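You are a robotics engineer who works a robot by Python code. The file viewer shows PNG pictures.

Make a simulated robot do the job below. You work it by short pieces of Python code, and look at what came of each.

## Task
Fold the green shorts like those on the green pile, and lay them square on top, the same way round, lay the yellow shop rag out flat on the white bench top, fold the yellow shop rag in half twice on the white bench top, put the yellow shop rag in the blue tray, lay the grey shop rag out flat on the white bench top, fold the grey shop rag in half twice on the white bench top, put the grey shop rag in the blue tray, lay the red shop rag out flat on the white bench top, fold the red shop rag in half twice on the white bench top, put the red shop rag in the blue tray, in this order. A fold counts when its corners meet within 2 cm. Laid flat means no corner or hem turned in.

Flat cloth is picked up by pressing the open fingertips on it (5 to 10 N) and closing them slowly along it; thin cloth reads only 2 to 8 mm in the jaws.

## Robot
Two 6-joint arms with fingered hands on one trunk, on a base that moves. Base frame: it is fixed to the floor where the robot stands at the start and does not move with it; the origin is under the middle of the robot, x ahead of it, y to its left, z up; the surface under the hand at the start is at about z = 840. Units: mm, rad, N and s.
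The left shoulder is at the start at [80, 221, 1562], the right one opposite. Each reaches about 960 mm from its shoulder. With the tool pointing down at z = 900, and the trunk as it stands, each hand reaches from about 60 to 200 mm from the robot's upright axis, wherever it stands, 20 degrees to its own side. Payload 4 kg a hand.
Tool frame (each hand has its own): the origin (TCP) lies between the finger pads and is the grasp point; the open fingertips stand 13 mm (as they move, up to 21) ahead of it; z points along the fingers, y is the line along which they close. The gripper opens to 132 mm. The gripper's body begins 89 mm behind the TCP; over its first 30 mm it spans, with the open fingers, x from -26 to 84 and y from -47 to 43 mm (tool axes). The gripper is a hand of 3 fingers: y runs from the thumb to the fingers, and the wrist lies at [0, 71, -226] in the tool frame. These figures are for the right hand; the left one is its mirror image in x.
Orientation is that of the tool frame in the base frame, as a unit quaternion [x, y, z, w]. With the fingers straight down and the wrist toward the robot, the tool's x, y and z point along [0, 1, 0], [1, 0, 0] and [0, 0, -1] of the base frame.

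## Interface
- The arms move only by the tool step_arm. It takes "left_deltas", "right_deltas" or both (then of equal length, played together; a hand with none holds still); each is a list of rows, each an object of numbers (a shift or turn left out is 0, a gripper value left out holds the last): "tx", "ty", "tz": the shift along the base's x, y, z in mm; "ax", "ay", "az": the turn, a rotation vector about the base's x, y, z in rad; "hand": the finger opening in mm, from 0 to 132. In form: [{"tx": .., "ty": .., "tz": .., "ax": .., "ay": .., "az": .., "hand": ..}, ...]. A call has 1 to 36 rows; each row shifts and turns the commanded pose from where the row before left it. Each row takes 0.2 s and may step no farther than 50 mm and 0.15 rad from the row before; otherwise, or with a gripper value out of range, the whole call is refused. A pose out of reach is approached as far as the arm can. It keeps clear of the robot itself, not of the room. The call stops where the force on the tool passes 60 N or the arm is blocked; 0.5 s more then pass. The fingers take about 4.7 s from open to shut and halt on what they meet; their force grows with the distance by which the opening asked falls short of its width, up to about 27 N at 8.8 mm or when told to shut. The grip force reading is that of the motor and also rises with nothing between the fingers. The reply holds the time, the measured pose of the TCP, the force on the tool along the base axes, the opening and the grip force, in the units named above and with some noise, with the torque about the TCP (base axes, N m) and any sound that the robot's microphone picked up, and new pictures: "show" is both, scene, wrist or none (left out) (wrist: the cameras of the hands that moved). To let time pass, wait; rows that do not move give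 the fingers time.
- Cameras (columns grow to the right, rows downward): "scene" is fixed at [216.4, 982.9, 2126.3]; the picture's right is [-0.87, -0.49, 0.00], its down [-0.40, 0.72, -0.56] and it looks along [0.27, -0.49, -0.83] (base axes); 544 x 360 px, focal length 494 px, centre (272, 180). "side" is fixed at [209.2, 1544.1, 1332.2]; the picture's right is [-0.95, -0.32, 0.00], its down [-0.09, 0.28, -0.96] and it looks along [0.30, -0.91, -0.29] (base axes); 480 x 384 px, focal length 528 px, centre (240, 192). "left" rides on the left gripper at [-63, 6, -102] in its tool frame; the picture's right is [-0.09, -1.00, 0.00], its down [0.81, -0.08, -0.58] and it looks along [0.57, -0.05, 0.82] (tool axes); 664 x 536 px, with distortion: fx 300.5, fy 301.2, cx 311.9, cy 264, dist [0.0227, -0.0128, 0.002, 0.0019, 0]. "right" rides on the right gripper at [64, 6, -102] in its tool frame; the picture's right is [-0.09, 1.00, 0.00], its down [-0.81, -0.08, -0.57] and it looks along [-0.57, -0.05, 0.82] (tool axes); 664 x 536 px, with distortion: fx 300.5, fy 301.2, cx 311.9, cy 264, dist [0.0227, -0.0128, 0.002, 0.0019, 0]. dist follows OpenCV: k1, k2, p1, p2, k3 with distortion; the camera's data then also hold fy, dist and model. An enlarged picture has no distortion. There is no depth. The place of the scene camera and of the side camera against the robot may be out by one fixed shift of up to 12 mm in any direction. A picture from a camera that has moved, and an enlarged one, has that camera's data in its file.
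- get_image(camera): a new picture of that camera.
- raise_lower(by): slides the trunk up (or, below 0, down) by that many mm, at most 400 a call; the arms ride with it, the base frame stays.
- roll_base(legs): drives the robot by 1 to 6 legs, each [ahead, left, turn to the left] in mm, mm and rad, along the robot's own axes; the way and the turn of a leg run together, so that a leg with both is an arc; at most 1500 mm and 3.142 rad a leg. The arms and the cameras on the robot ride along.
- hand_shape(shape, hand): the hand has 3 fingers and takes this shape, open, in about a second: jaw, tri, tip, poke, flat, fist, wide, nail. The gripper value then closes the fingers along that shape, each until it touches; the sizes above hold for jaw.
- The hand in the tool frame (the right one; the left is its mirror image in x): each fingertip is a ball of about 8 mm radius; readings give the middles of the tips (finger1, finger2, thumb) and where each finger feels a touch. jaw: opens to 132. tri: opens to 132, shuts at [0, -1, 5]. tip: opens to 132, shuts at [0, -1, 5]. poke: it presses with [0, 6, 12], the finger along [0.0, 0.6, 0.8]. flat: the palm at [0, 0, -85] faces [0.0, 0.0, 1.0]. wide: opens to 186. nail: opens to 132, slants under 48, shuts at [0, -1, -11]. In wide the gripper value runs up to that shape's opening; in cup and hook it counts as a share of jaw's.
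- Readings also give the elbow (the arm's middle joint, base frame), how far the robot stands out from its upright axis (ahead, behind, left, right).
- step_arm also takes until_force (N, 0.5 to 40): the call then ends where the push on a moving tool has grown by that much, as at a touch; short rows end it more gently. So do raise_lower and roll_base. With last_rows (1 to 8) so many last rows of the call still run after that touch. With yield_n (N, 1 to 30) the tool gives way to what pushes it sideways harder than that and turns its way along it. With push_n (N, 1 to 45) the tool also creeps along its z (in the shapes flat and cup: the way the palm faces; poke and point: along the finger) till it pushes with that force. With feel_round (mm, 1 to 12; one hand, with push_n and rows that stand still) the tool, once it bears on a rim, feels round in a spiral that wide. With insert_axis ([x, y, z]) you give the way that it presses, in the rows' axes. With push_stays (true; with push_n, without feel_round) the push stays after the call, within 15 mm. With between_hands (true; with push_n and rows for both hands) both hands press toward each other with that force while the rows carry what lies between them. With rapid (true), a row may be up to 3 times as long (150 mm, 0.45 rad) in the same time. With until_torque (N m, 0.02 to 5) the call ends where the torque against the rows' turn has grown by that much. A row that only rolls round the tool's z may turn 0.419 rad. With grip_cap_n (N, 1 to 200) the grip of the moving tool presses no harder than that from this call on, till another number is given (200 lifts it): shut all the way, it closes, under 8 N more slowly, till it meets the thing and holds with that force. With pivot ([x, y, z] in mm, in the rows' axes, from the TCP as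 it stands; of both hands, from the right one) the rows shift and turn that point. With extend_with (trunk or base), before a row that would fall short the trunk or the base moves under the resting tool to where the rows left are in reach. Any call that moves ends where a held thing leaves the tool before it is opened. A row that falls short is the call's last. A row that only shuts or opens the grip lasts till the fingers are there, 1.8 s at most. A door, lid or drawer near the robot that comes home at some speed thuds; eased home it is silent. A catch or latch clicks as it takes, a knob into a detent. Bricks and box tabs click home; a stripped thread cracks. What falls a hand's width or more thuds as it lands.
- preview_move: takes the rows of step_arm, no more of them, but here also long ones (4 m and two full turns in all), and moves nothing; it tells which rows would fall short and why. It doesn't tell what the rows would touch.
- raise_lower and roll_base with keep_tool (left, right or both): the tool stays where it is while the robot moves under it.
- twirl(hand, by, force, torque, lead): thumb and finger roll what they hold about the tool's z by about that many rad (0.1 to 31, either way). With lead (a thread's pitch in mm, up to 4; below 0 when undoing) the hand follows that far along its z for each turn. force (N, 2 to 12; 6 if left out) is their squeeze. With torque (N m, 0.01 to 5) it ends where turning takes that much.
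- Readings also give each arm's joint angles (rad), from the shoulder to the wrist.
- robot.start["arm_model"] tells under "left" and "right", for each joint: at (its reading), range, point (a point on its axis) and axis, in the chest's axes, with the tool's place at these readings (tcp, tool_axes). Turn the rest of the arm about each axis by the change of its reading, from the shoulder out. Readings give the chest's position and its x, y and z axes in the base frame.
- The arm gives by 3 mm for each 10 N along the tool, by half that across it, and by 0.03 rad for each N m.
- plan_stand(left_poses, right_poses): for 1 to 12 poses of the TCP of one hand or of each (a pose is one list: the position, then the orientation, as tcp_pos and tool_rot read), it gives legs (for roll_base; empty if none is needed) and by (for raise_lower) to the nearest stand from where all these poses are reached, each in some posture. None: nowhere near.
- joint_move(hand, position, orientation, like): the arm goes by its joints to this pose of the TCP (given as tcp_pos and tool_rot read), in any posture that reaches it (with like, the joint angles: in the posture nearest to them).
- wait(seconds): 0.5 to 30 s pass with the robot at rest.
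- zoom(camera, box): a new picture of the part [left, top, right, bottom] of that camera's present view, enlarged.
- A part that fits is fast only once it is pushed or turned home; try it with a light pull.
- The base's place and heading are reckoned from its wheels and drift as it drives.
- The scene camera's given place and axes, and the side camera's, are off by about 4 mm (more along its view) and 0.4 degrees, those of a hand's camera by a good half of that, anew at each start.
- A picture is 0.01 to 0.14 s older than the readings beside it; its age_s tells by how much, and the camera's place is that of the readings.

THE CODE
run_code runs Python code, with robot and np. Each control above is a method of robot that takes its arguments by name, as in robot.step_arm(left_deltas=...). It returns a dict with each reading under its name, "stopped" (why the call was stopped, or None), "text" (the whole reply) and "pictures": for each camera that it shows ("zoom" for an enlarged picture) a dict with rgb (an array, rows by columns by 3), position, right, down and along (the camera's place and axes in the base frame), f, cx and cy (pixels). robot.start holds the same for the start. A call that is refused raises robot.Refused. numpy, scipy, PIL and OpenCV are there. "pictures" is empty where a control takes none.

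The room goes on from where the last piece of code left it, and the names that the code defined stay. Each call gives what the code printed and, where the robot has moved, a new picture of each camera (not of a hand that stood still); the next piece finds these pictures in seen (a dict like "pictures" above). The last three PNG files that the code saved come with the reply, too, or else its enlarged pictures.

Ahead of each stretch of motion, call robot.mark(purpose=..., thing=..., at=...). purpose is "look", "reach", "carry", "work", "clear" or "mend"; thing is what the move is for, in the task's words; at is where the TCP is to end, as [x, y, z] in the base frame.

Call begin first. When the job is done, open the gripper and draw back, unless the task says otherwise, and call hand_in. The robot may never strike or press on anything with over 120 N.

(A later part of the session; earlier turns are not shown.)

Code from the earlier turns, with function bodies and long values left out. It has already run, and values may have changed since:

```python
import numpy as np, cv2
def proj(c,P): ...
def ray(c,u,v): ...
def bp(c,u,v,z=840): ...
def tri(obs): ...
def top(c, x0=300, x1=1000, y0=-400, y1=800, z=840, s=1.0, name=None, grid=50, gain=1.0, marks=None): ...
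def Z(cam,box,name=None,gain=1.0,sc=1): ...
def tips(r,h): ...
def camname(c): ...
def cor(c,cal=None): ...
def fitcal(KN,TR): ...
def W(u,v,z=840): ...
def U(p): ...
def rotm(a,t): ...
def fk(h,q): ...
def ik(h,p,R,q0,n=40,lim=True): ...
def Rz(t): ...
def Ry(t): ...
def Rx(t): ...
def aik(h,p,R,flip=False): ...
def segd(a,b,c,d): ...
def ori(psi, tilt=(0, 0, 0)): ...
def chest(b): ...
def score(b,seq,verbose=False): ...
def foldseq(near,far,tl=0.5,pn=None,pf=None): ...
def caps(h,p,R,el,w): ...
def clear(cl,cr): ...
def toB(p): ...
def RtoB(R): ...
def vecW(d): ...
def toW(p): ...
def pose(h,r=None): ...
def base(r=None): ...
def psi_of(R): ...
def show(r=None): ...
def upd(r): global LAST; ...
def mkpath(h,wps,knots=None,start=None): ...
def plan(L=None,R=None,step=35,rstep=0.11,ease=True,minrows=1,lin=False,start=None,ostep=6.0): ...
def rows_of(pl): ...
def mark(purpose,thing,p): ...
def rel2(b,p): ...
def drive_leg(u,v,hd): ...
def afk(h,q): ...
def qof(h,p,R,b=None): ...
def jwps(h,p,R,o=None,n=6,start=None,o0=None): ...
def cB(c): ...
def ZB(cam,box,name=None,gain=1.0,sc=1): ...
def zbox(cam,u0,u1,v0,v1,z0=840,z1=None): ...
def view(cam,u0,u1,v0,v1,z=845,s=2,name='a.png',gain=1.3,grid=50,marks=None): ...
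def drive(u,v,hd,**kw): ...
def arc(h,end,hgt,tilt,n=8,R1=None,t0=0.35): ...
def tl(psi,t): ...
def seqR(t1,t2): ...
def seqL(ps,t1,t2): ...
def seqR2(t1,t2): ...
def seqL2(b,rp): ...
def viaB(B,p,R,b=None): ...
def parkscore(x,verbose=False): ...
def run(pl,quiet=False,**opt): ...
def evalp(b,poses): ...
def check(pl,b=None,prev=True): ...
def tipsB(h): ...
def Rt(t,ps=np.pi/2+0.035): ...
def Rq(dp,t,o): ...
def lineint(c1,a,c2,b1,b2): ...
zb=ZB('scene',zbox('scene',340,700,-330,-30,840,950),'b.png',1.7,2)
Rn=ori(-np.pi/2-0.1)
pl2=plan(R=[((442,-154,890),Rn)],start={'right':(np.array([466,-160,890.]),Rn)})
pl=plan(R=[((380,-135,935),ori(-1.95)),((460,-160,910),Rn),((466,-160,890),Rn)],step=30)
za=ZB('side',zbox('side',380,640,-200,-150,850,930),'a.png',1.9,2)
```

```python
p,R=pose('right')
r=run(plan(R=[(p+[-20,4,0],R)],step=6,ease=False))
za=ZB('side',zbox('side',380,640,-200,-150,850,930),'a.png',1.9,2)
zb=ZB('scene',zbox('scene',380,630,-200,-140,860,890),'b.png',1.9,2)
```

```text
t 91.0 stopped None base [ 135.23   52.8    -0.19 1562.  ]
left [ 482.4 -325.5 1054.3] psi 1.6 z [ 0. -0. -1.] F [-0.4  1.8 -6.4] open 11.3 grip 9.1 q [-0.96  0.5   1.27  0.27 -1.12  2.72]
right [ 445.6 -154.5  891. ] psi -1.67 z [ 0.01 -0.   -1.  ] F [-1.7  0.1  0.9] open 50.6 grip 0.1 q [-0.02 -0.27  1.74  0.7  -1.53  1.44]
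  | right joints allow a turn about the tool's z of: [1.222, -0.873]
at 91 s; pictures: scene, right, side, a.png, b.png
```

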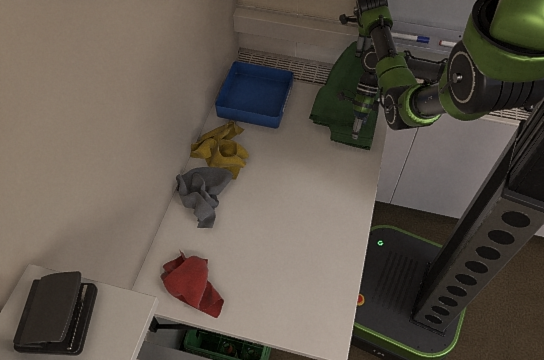

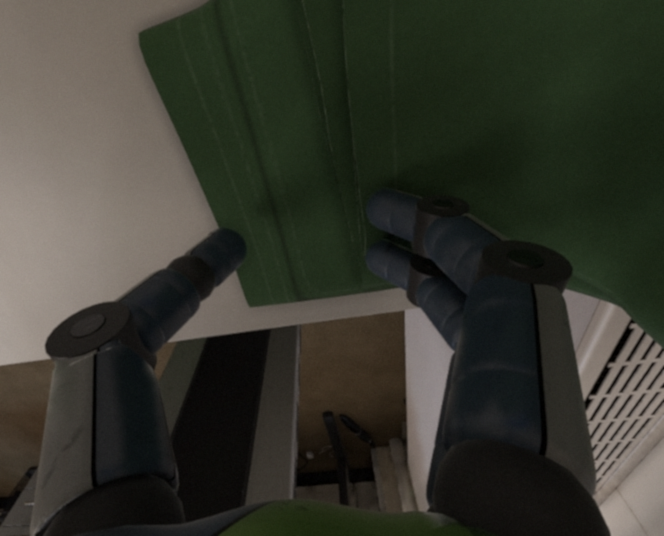

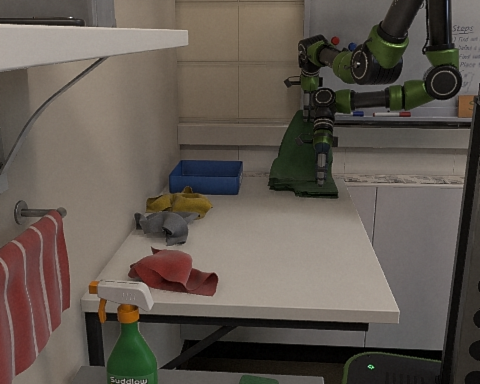

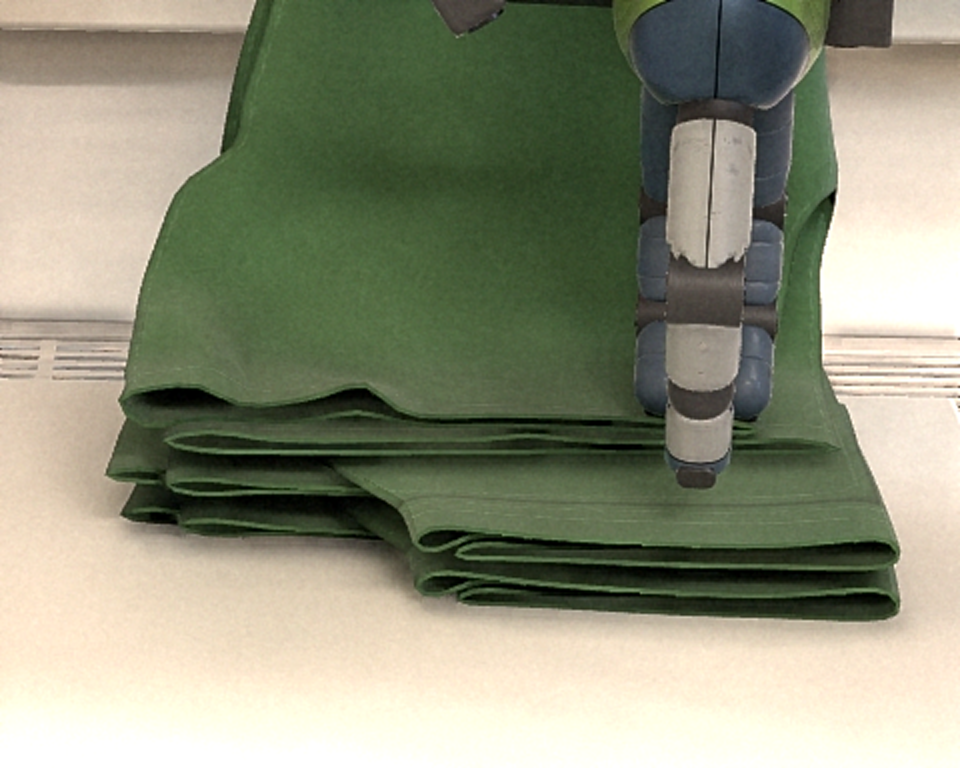

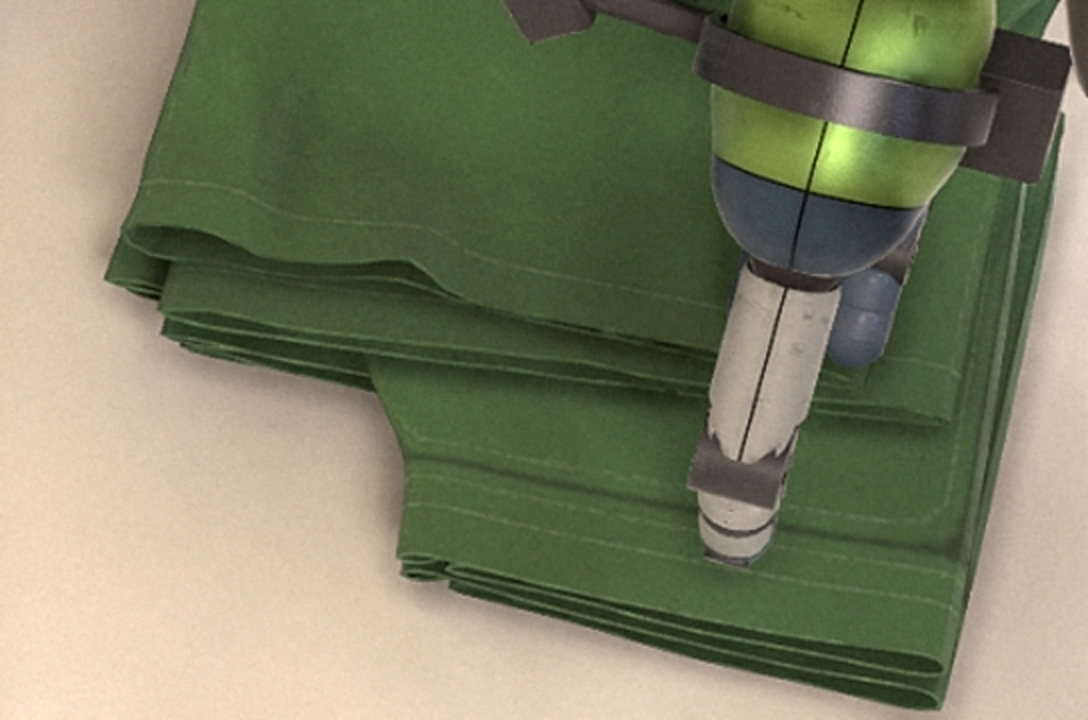

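```python
p,R=pose('right')
r=run(plan(R=[(p+[0,0,-3.5],R),(p+[-12,2,-3.5],R)],step=4,ease=False,lin=True))
za=ZB('side',zbox('side',380,640,-200,-150,850,930),'a.png',1.9,2)
zb=ZB('scene',zbox('scene',380,630,-200,-140,860,890),'b.png',1.9,2)
```

```text
t 92.2 stopped None base [ 135.26   52.89   -0.19 1562.  ]
left [ 482.3 -325.5 1054.3] psi 1.6 z [ 0. -0. -1.] F [-0.1  2.2 -6.4] open 11.3 grip 8.5 q [-0.96  0.5   1.27  0.27 -1.12  2.72]
right [ 433.5 -152.4  888. ] psi -1.67 z [ 0.01 -0.   -1.  ] F [-1.3 -0.3  2.1] open 50.6 grip 0.0 q [-0.02 -0.3   1.76  0.7  -1.52  1.43]
  | right joints allow a turn about the tool's z of: [1.222, -0.873]
at 92 s; pictures: scene, right, side, a.png, b.png
```

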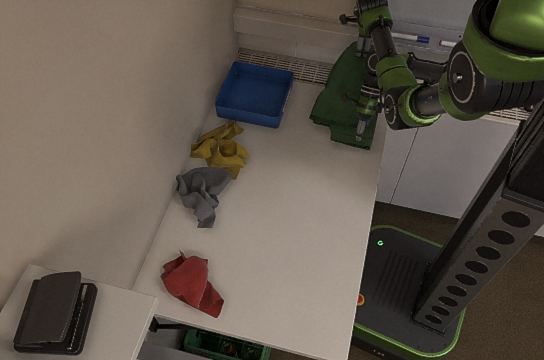

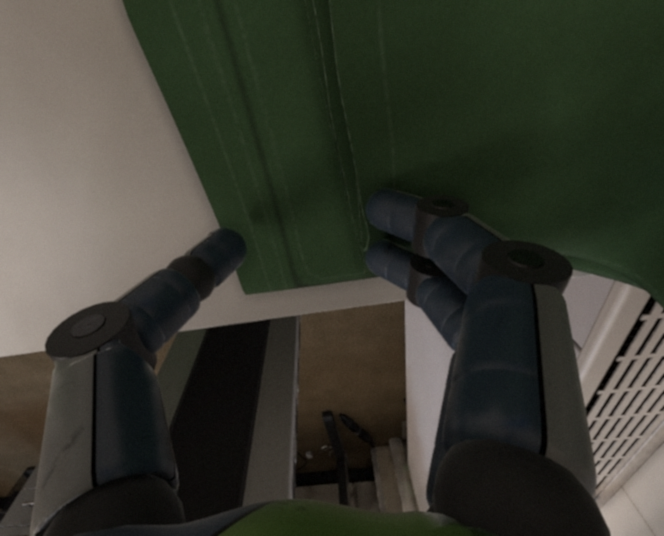

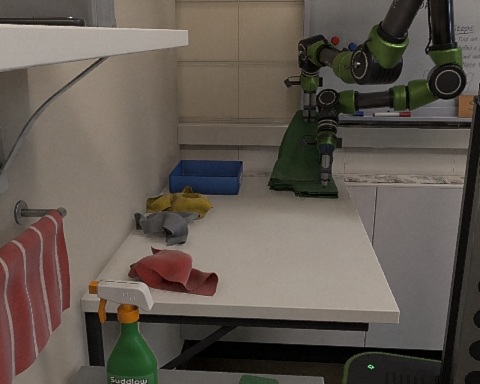

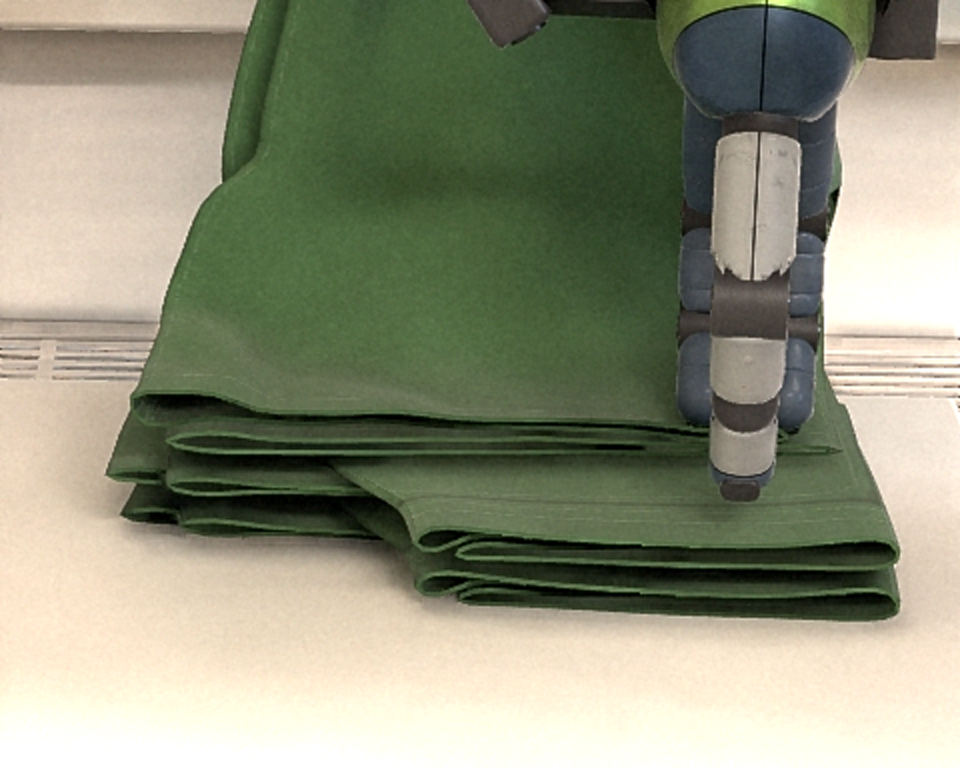

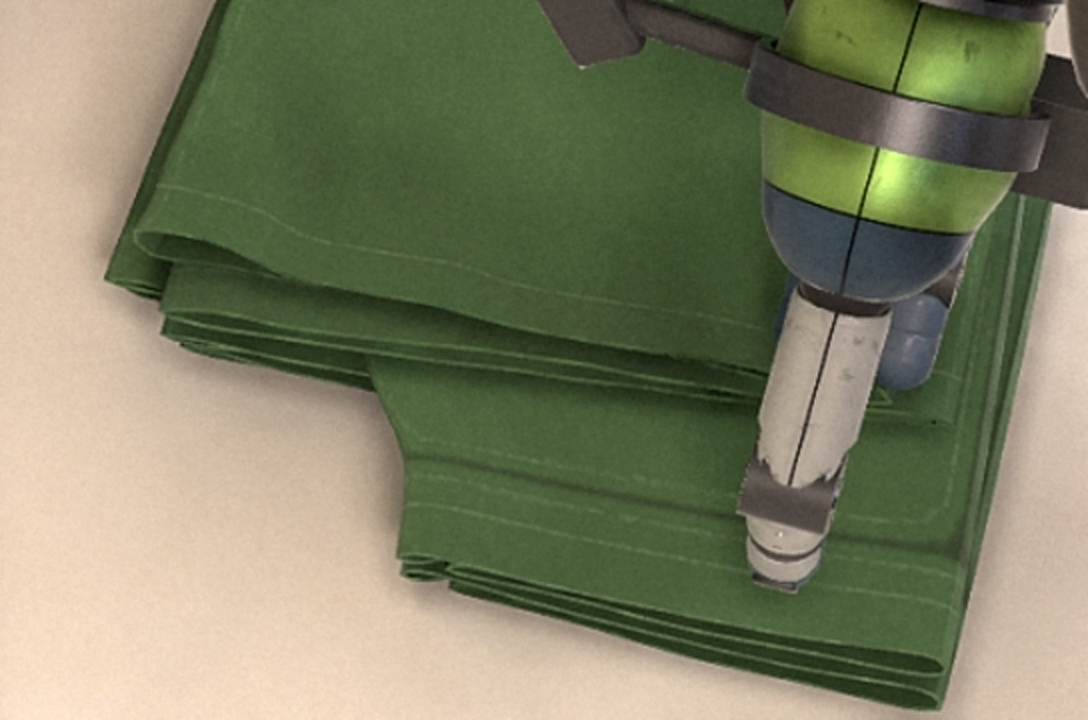

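```python
p,R=pose('right')
r=run(plan(R=[(p+[-10,3,0],R)],step=4,ease=False,lin=True),quiet=True)
b=base();p,R=pose('right')
pl=plan(R=[(p+[0,2,20],R),((375,-125,940),ori(-1.95)),(rel2(b,(175,-130,960)),ori(-2.1+b[2]))],step=35);ok=check(pl)
mark('clear','green shorts',rel2(b,(175,-130,960)))
if ok: r=run(pl)
za=ZB('side',zbox('side',380,640,-200,-150,850,930),'a.png',1.9,2)
zb=ZB('scene',zbox('scene',380,630,-200,-140,860,890),'b.png',1.9,2)
```

```text
rows 9 margin(row,joint) {'right': (0.3, 9, 1)} clear (36, 2)
every row is in reach
t 95.8 stopped None base [ 134.21   52.44   -0.19 1562.  ]
left [ 482.2 -325.6 1054.4] psi 1.6 z [ 0. -0. -1.] F [-0.5  2.2 -6. ] open 11.3 grip 9.0 q [-0.96  0.5   1.27  0.27 -1.12  2.72]
right [ 282.4 -108.7  959.9] psi -2.3 z [ 0.01  0.01 -1.  ] F [-2.7  0.3  0.5] open 49.9 grip 0.1 q [-0.43 -0.87  2.24  0.53 -0.83  2.28]
  | right joints allow a turn about the tool's z of: [0.0, -1.571]
at 96 s; pictures: scene, right, side, a.png, b.png
```

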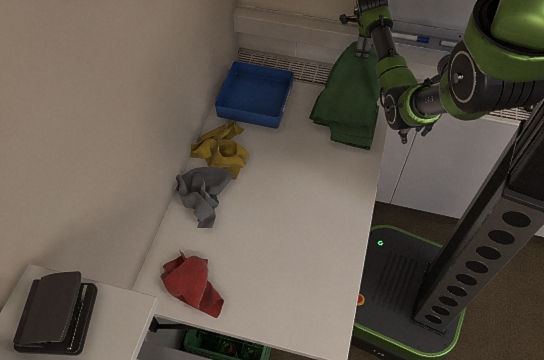

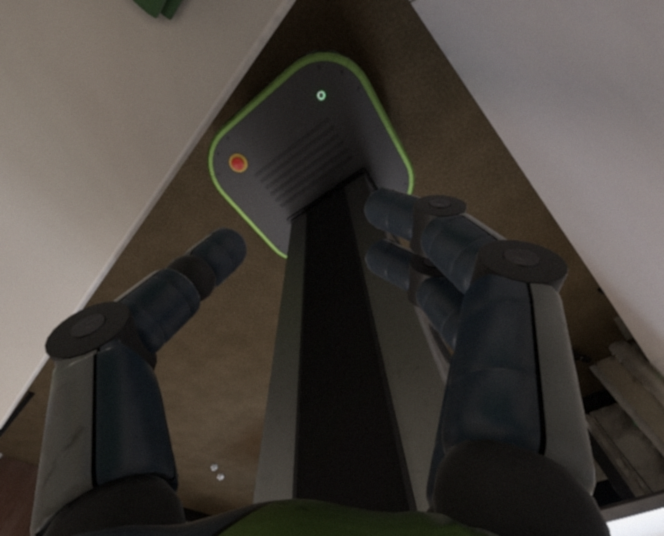

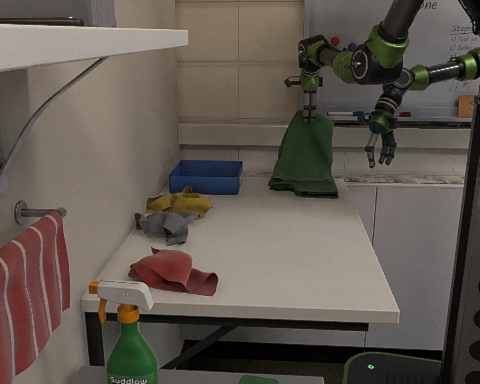

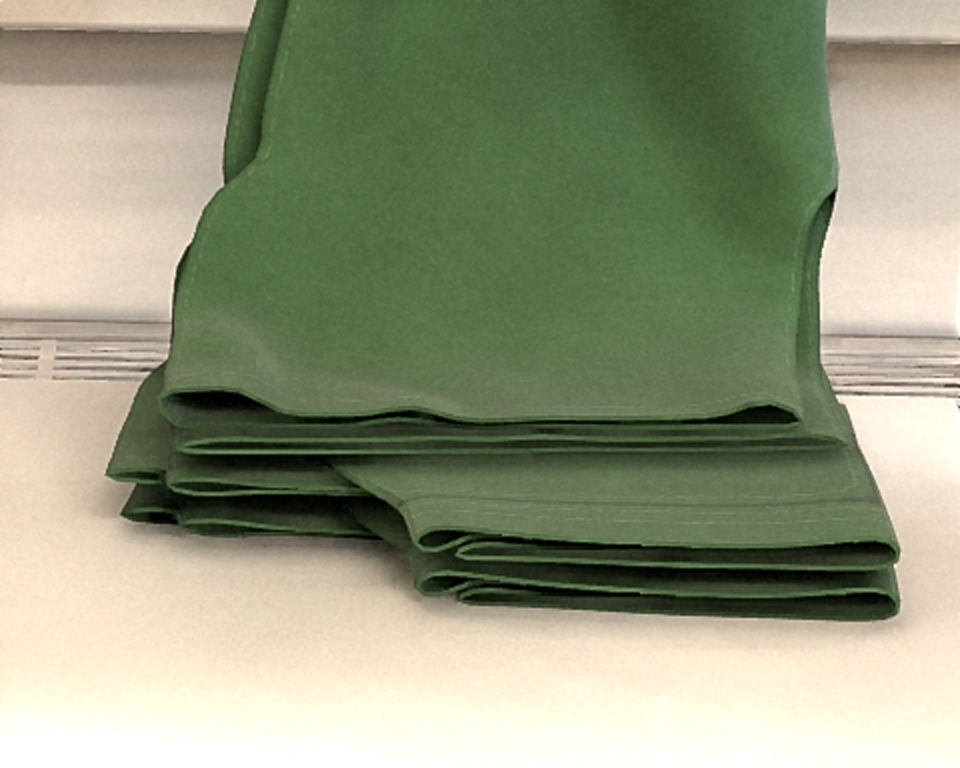

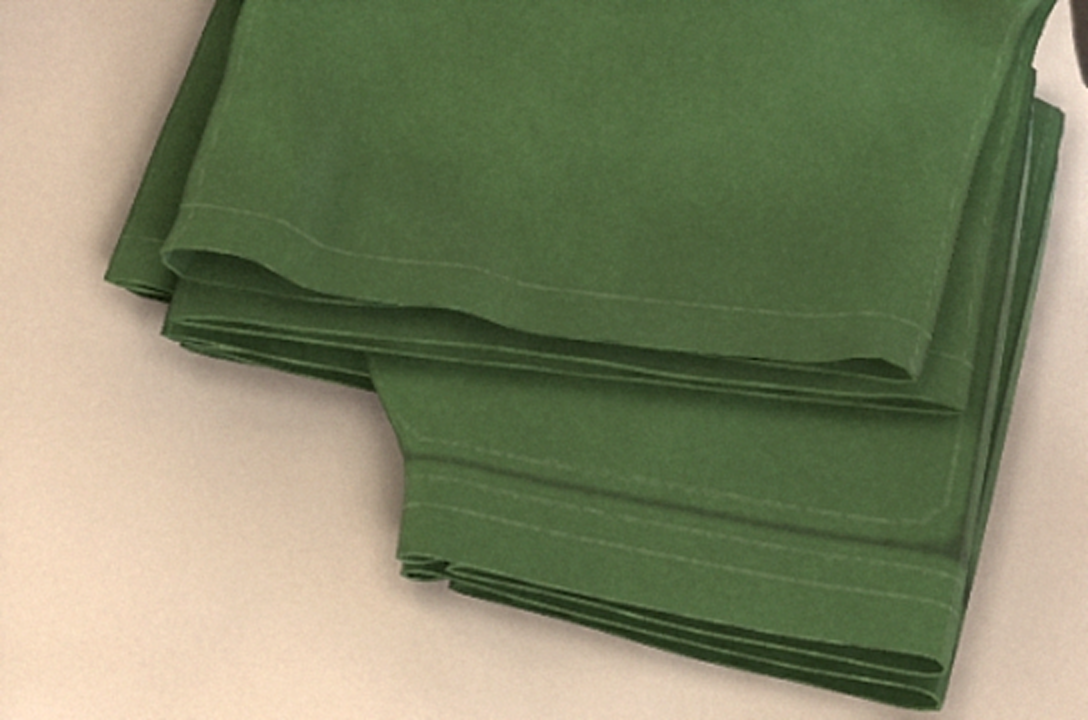

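```python
def T2(n,a,b_,ca=None,cb=None,s=2):
    p,e=tri([(ca or za,a[0]/s,a[1]/s),(cb or zb,b_[0]/s,b_[1]/s)]);print(n,p,e);return p
T2('inner bottom',(846,443),(963,411));T2('outer bottom',(178,449),(170,320));T2('inner top',(803,418),(916,379));T2('outer top',(159,400),(160,252))
```

```text
inner bottom [ 403.4 -178.6  873.6] [0.3, 0.3]
outer bottom [ 593.  -160.2  872.7] [0.3, 0.3]
inner top [ 415.9 -179.8  880.3] [0.1, 0.1]
outer top [ 598.6 -171.2  883.9] [0.2, 0.2]
at 96 s; pictures: none, as the robot has not moved
```

```python
mark('work','green shorts',(484,-185,895))
pl=plan([((488,-329,1058),Rq(-0.08,0.0,0.12))],step=4,rstep=0.04,ease=False)
r=run(pl)
za=ZB('side',zbox('side',380,640,-200,-150,850,930),'a.png',1.9,2)
zb=ZB('scene',zbox('scene',380,630,-200,-140,860,890),'b.png',1.9,2)
```

```text
t 97.0 stopped None base [ 133.95   52.61   -0.19 1562.  ]
left [ 488.  -328.9 1058.1] psi 1.53 z [ 0.12  0.   -0.99] F [ 0.3  2.8 -6.6] open 11.3 grip 8.7 q [-0.99  0.5   1.28  0.21 -1.11  2.64]
right [ 281.3 -108.7  959.5] psi -2.3 z [ 0.01  0.01 -1.  ] F [-2.8  0.2  0.8] open 49.9 grip 0.0 q [-0.43 -0.87  2.24  0.53 -0.83  2.28]
  | left joints allow a turn about the tool's z of: [1.92, -0.175]
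at 97 s; pictures: scene, left, side, a.png, b.png
```

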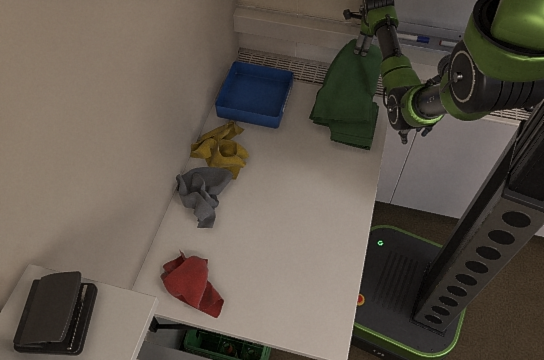

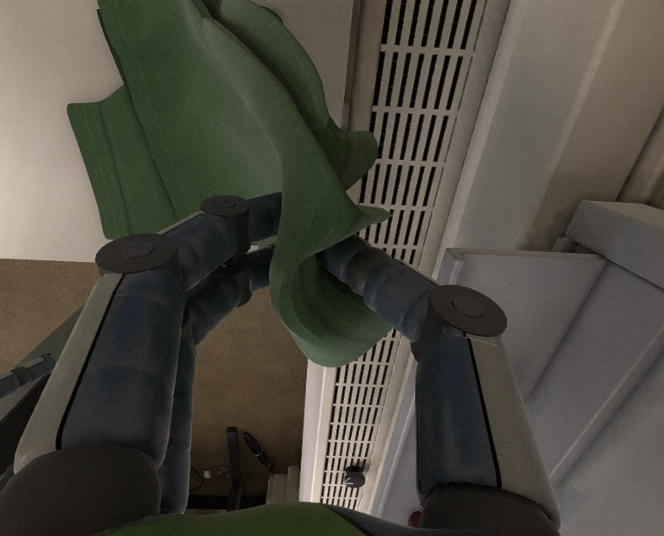

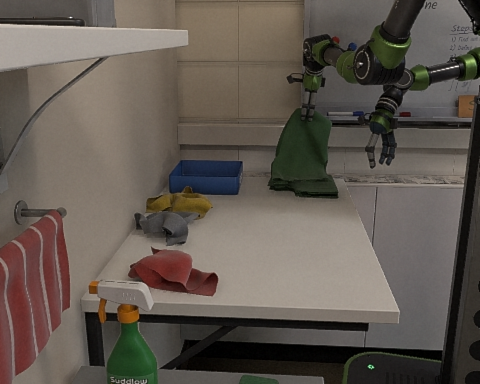

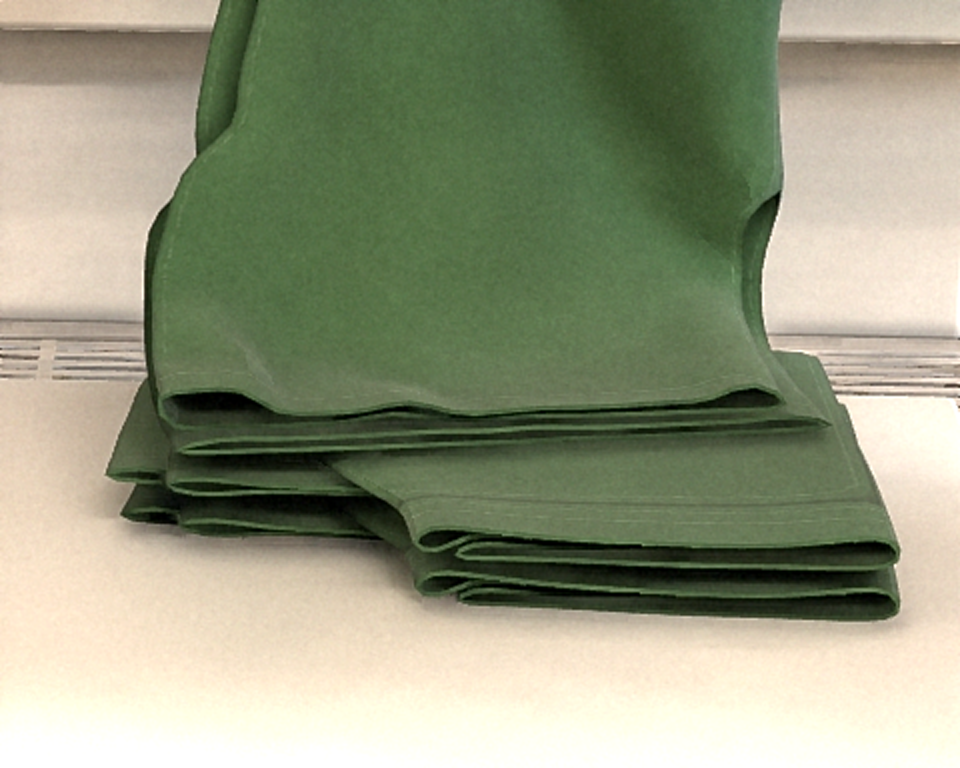

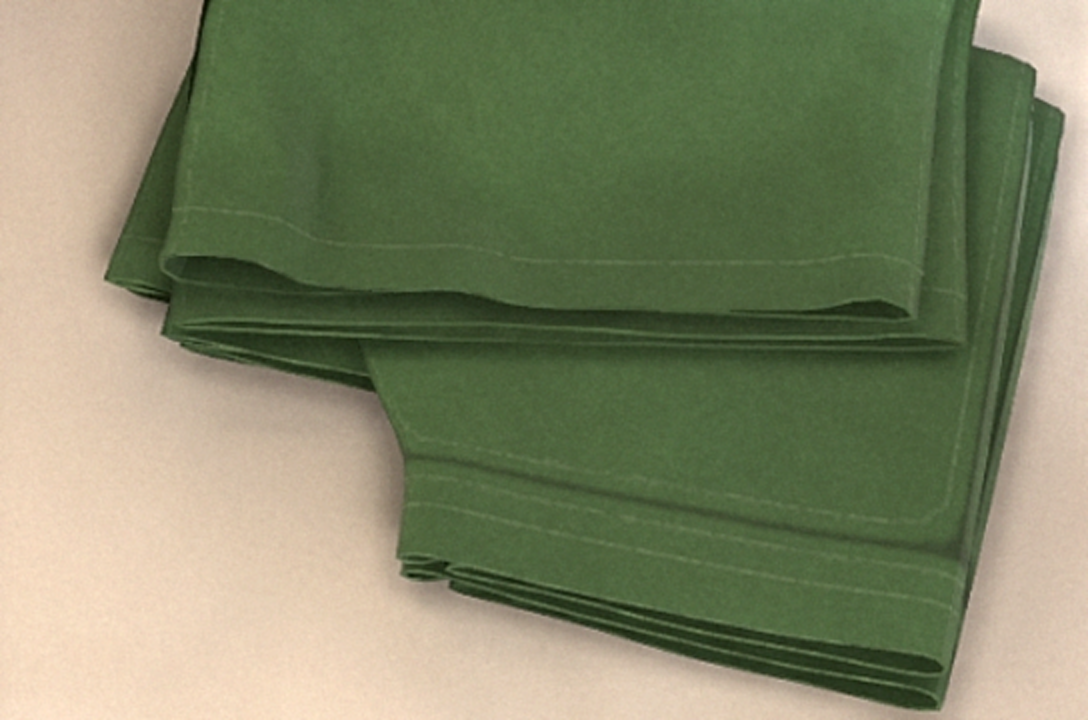

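```python
T2('inner bottom',(831,423),(965,345));T2('outer bottom',(178,450),(170,324));T2('inner top',(783,399),(914,318));T2('outer top',(159,402),(160,258))
Rn=ori(-np.pi/2-0.1)
pl=plan(L=[((480,-324,1052),Rq(0,0,0)),((474,-322,1048),Rq(0,0,0)),((470,-320,1044),Rq(0,0,0))],R=[((365,-140,935),ori(-1.95)),((422,-176,912),Rn),((426,-178,892),Rn)],step=30);ok=check(pl)
```

```text
inner bottom [ 405.8 -199.1  873.6] [0.2, 0.2]
outer bottom [ 592.9 -159.   872.7] [0.2, 0.2]
inner top [ 419.5 -198.4  880.6] [0.5, 0.5]
outer top [ 598.4 -169.4  883.7] [0.0, 0.0]
rows 9 margin(row,joint) {'left': (0.28, 9, 5), 'right': (0.27, 5, 2)} clear (5, 8)
every row is in reach
at 97 s; pictures: scene, side
```

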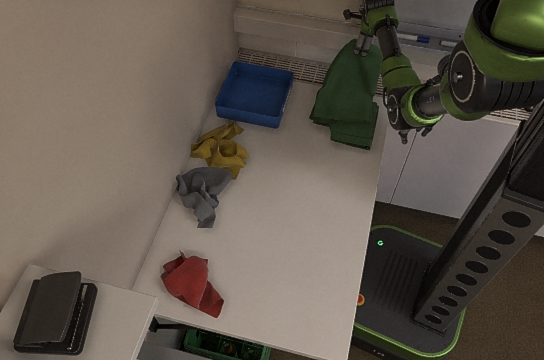

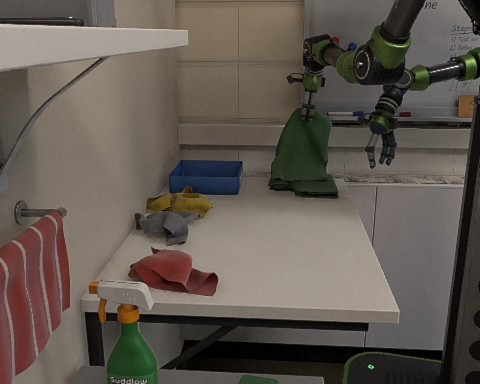

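```python
Rn=ori(-np.pi/2,(0,-0.15,0))
pl=plan(L=[((482,-325,1054),Rq(0,0,0.03)),((475,-323,1051),Rq(0,0,0)),((472,-322,1050),Rq(0,0,0))],R=[((365,-140,935),ori(-1.95)),((418,-174,910),Rn),((422,-176,886),Rn)],step=30);ok=check(pl)
mark('mend','green shorts',(430,-155,886))
if ok: r=run(pl)
za=ZB('side',zbox('side',380,640,-200,-150,850,930),'a.png',1.9,2)
zr=ZB('right',[280,130,480,330],'b.png',2.5,1.3)
```

```text
rows 10 margin(row,joint) {'left': (0.28, 10, 5), 'right': (0.24, 7, 4)} clear (31, 8)
every row is in reach
t 99.7 stopped None base [ 134.58   53.07   -0.19 1562.1 ]
left [ 471.7 -322.5 1049.6] psi 1.61 z [-0.  0. -1.] F [-0.3  1.9 -5.9] open 11.3 grip 8.8 q [-0.98  0.48  1.28  0.26 -1.11  2.74]
right [ 422.3 -175.7  886.8] psi -1.57 z [ 0.15 -0.01 -0.99] F [-2.9 -0.2  3.2] open 49.9 grip 0.0 q [ 0.1  -0.38  1.8   0.7  -1.53  1.15]
  | left joints allow a turn about the tool's z of: [1.92, -0.175]
  | right joints allow a turn about the tool's z of: [1.222, -1.222]
at 100 s; pictures: scene, right, left, side, a.png, b.png
```

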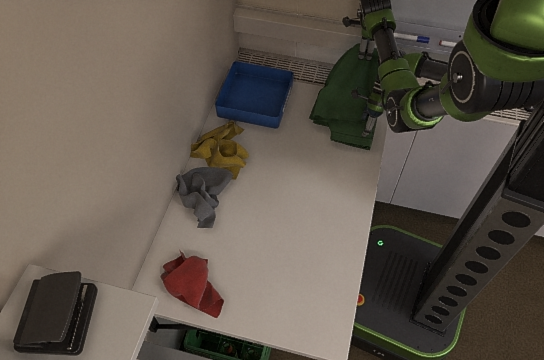

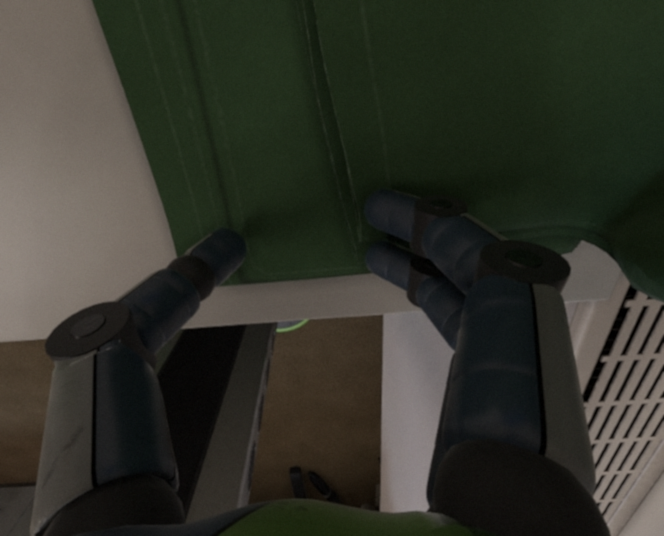

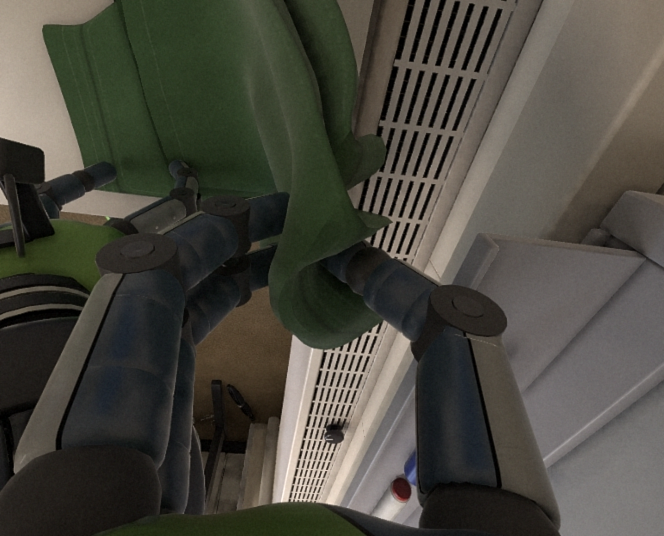

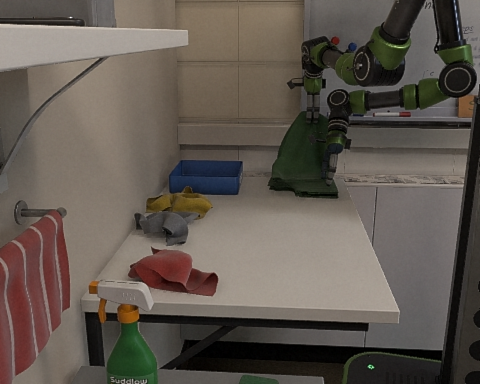

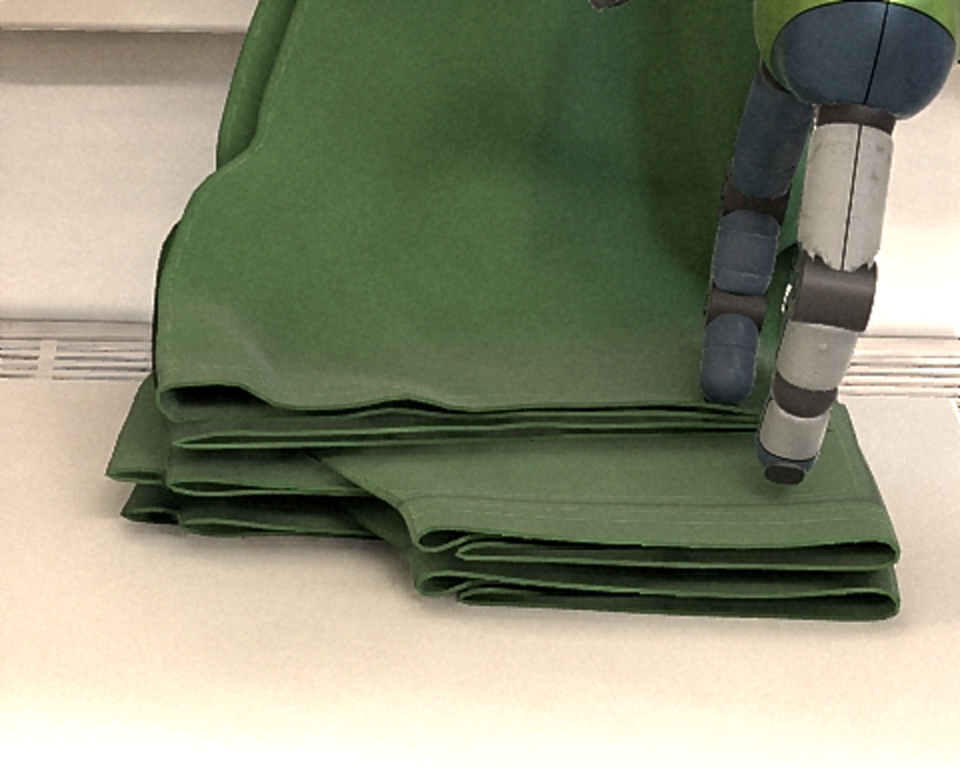

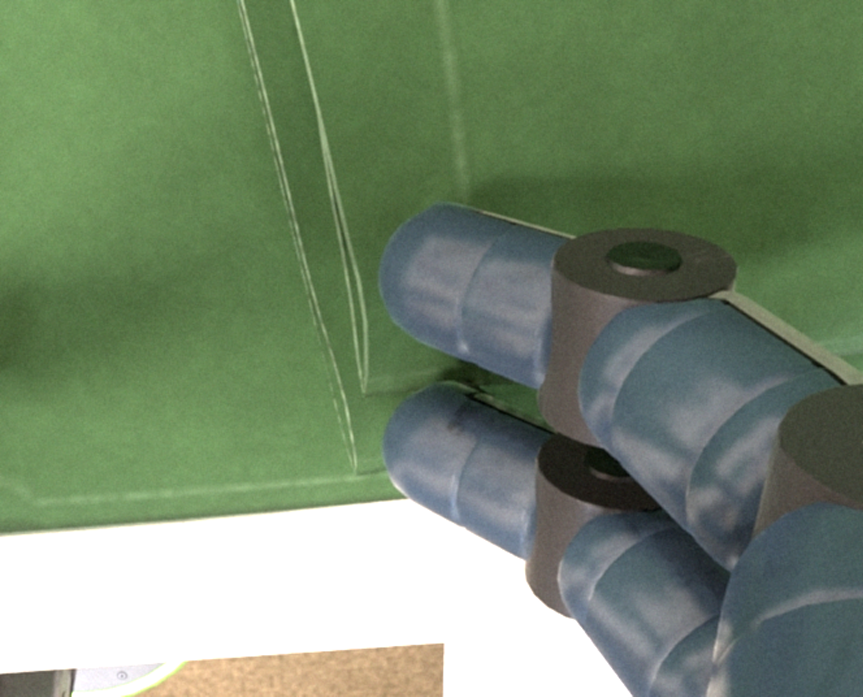

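```python
p,R=pose('right')
r=run(plan(R=[(p+[7,21,-0.8],R)],step=5,ease=False,lin=True),quiet=True)
r=run(plan(L=[((457,-323,1057),Rq(0,0,0))],step=6,ease=False))
za=ZB('side',zbox('side',380,640,-200,-150,850,930),'a.png',1.9,2)
zb=ZB('scene',zbox('scene',380,630,-200,-140,860,890),'b.png',1.9,2)
zr=ZB('right',[280,130,480,330],'c.png',2.5,1.3)
```

```text
t 102.7 stopped None base [ 134.39   53.12   -0.19 1562.  ]
left [ 456.9 -323.  1057.2] psi 1.61 z [-0.   -0.01 -1.  ] F [-0.8  2.7 -7. ] open 11.3 grip 9.5 q [-1.    0.47  1.33  0.24 -1.13  2.77]
right [ 429.5 -154.8  886.9] psi -1.57 z [ 0.15 -0.01 -0.99] F [-3.2 -1.7  5.8] open 49.0 grip 0.0 q [ 0.   -0.38  1.8   0.7  -1.47  1.23]
  | left joints allow a turn about the tool's z of: [2.094, -0.175]
at 103 s; pictures: scene, right, left, side, a.png, b.png, c.png
```

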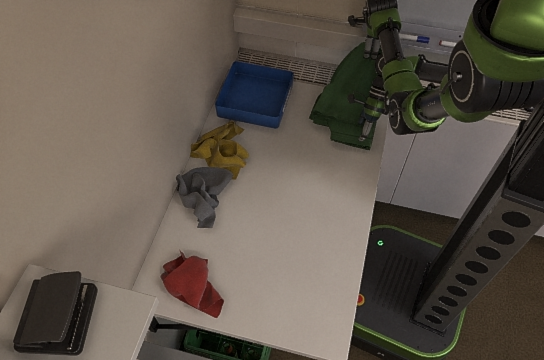

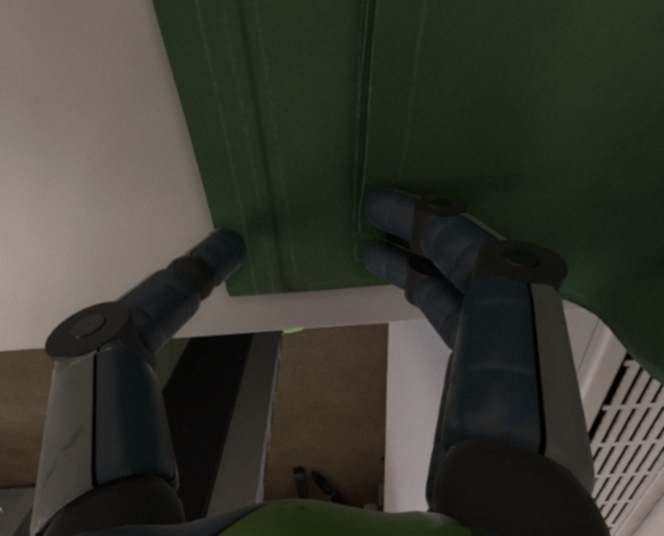

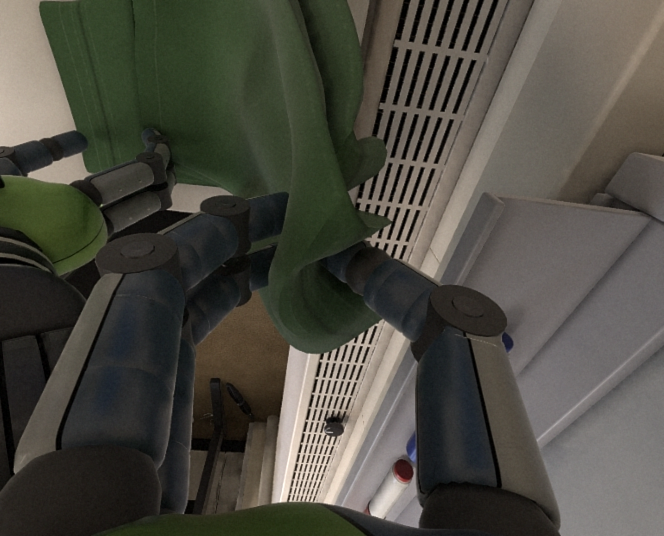

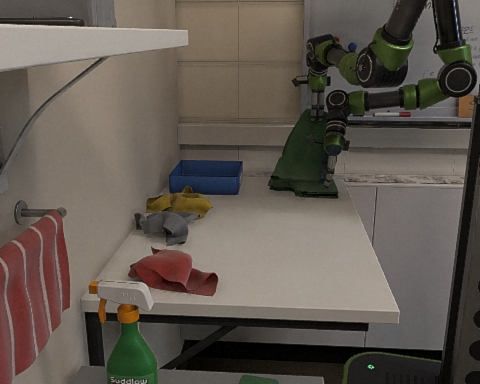

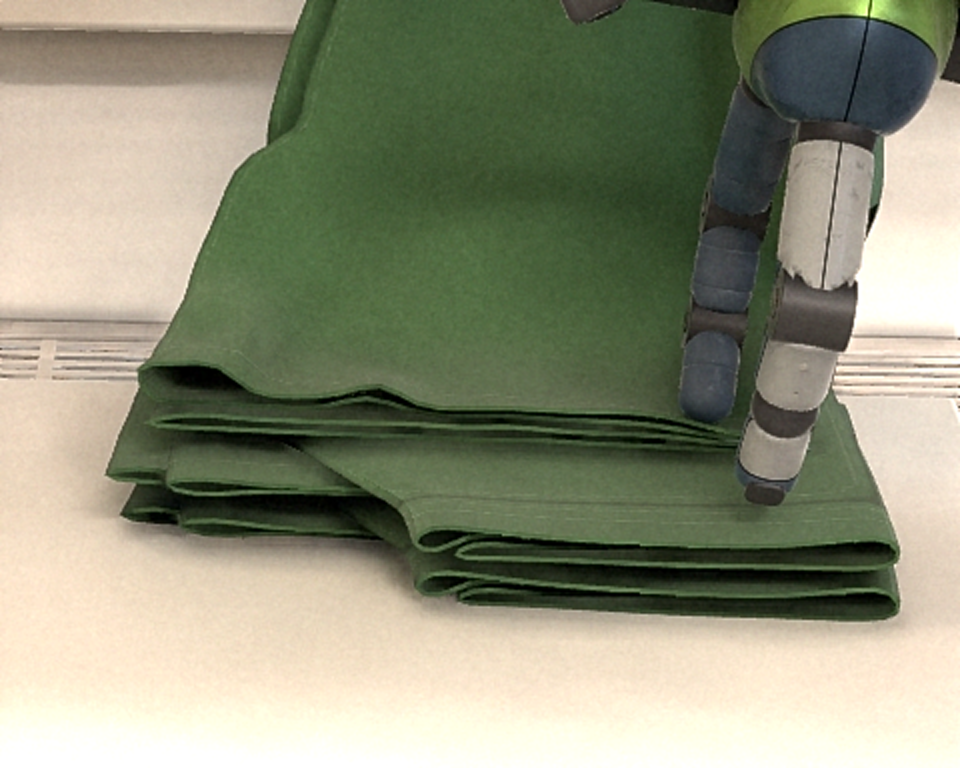

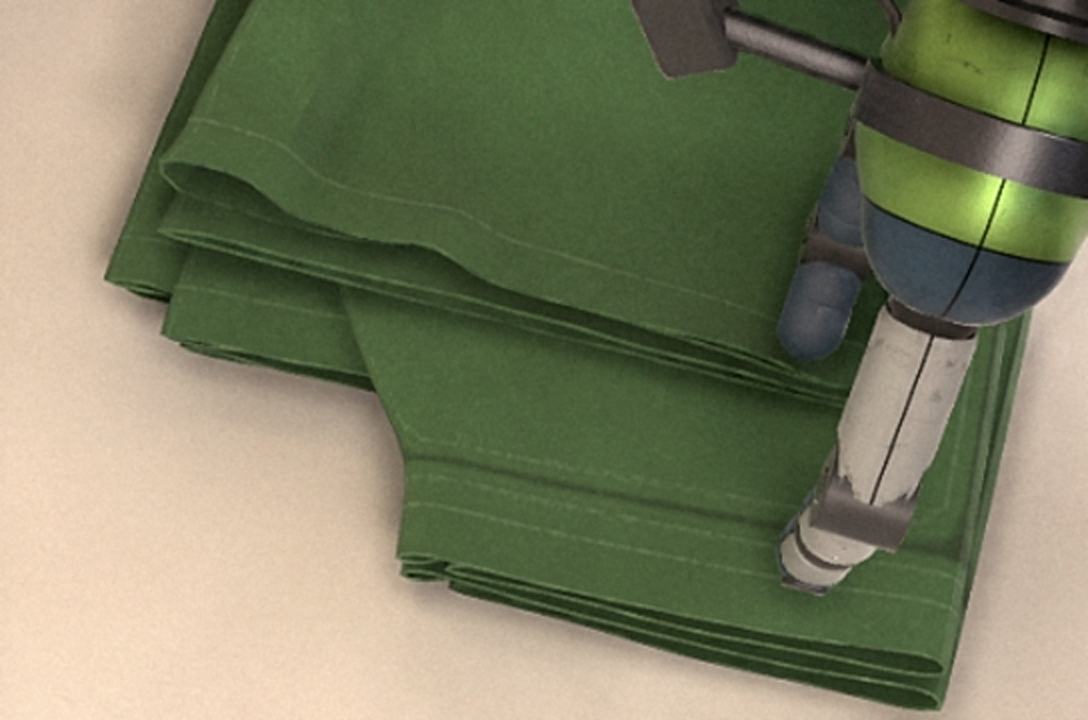

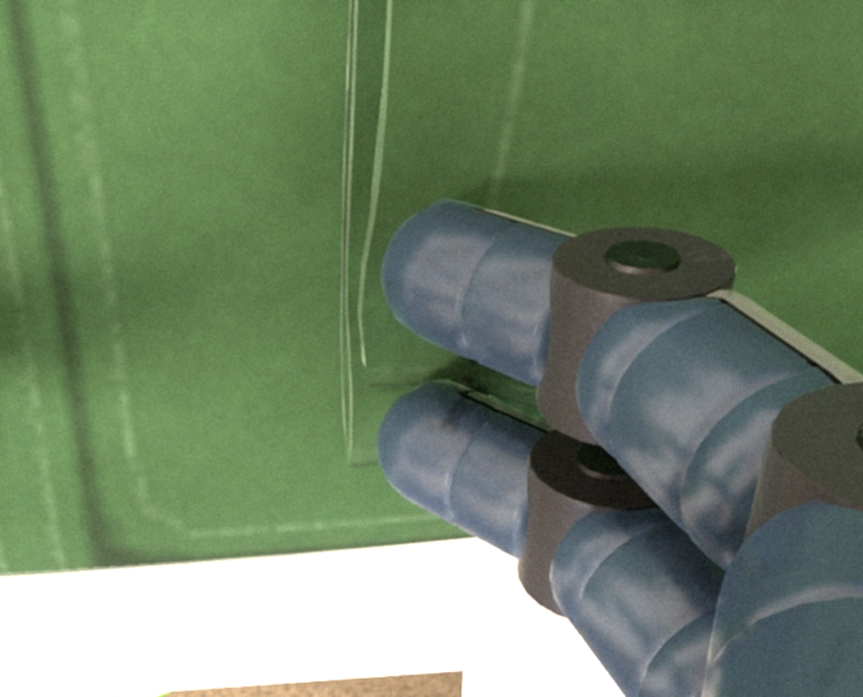

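```python
T2('outer bottom',(146,424),(160,233));T2('outer top',(137,374),(158,163))
print('inner',bp(zr,350/1.3,465/1.3,872),bp(zr,365/1.3,385/1.3,875))
mark('work','green shorts',(484,-185,895))
r=run(plan(L=[((470,-323,1030),Rq(0,0,0)),((482,-320,1005),Rq(0,0,0))],step=12),quiet=True)
b=base();p,R=pose('right')
pl=plan(R=[(p+[-2,2,20],R),((365,-120,935),ori(-1.95)),(rel2(b,(175,-130,960)),ori(-2.1+b[2]))],step=35);ok=check(pl)
mark('clear','green shorts',rel2(b,(175,-130,960)))
if ok: r=run(pl)
za=ZB('side',zbox('side',360,640,-330,-150,850,1000),'a.png',1.9,2)
zb=ZB('scene',zbox('scene',360,630,-330,-110,860,950),'b.png',1.9,2)
```

```text
outer bottom [ 601.8 -187.4  872. ] [0.4, 0.4]
outer top [ 605.1 -199.1  883.7] [0.0, 0.0]
inner [ 413.8 -174.1  872. ] [ 426.3 -175.9  875. ]
rows 10 margin(row,joint) {'right': (0.3, 10, 1)} clear (20, 2)
every row is in reach
t 107.9 stopped None base [ 133.95   52.61   -0.19 1562.  ]
left [ 481.6 -319.6 1005. ] psi 1.61 z [ 0.01  0.   -1.  ] F [ 0.5  2.3 -6.3] open 11.3 grip 9.1 q [-0.96  0.48  1.16  0.28 -0.99  2.68]
right [ 281.4 -108.3  958.4] psi -2.29 z [ 0.01  0.01 -1.  ] F [-3.   0.4  1.2] open 50.6 grip 0.2 q [-0.44 -0.87  2.23  0.53 -0.83  2.28]
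  | right joints allow a turn about the tool's z of: [0.0, -1.571]
at 108 s; pictures: scene, right, left, side, a.png, b.png
```

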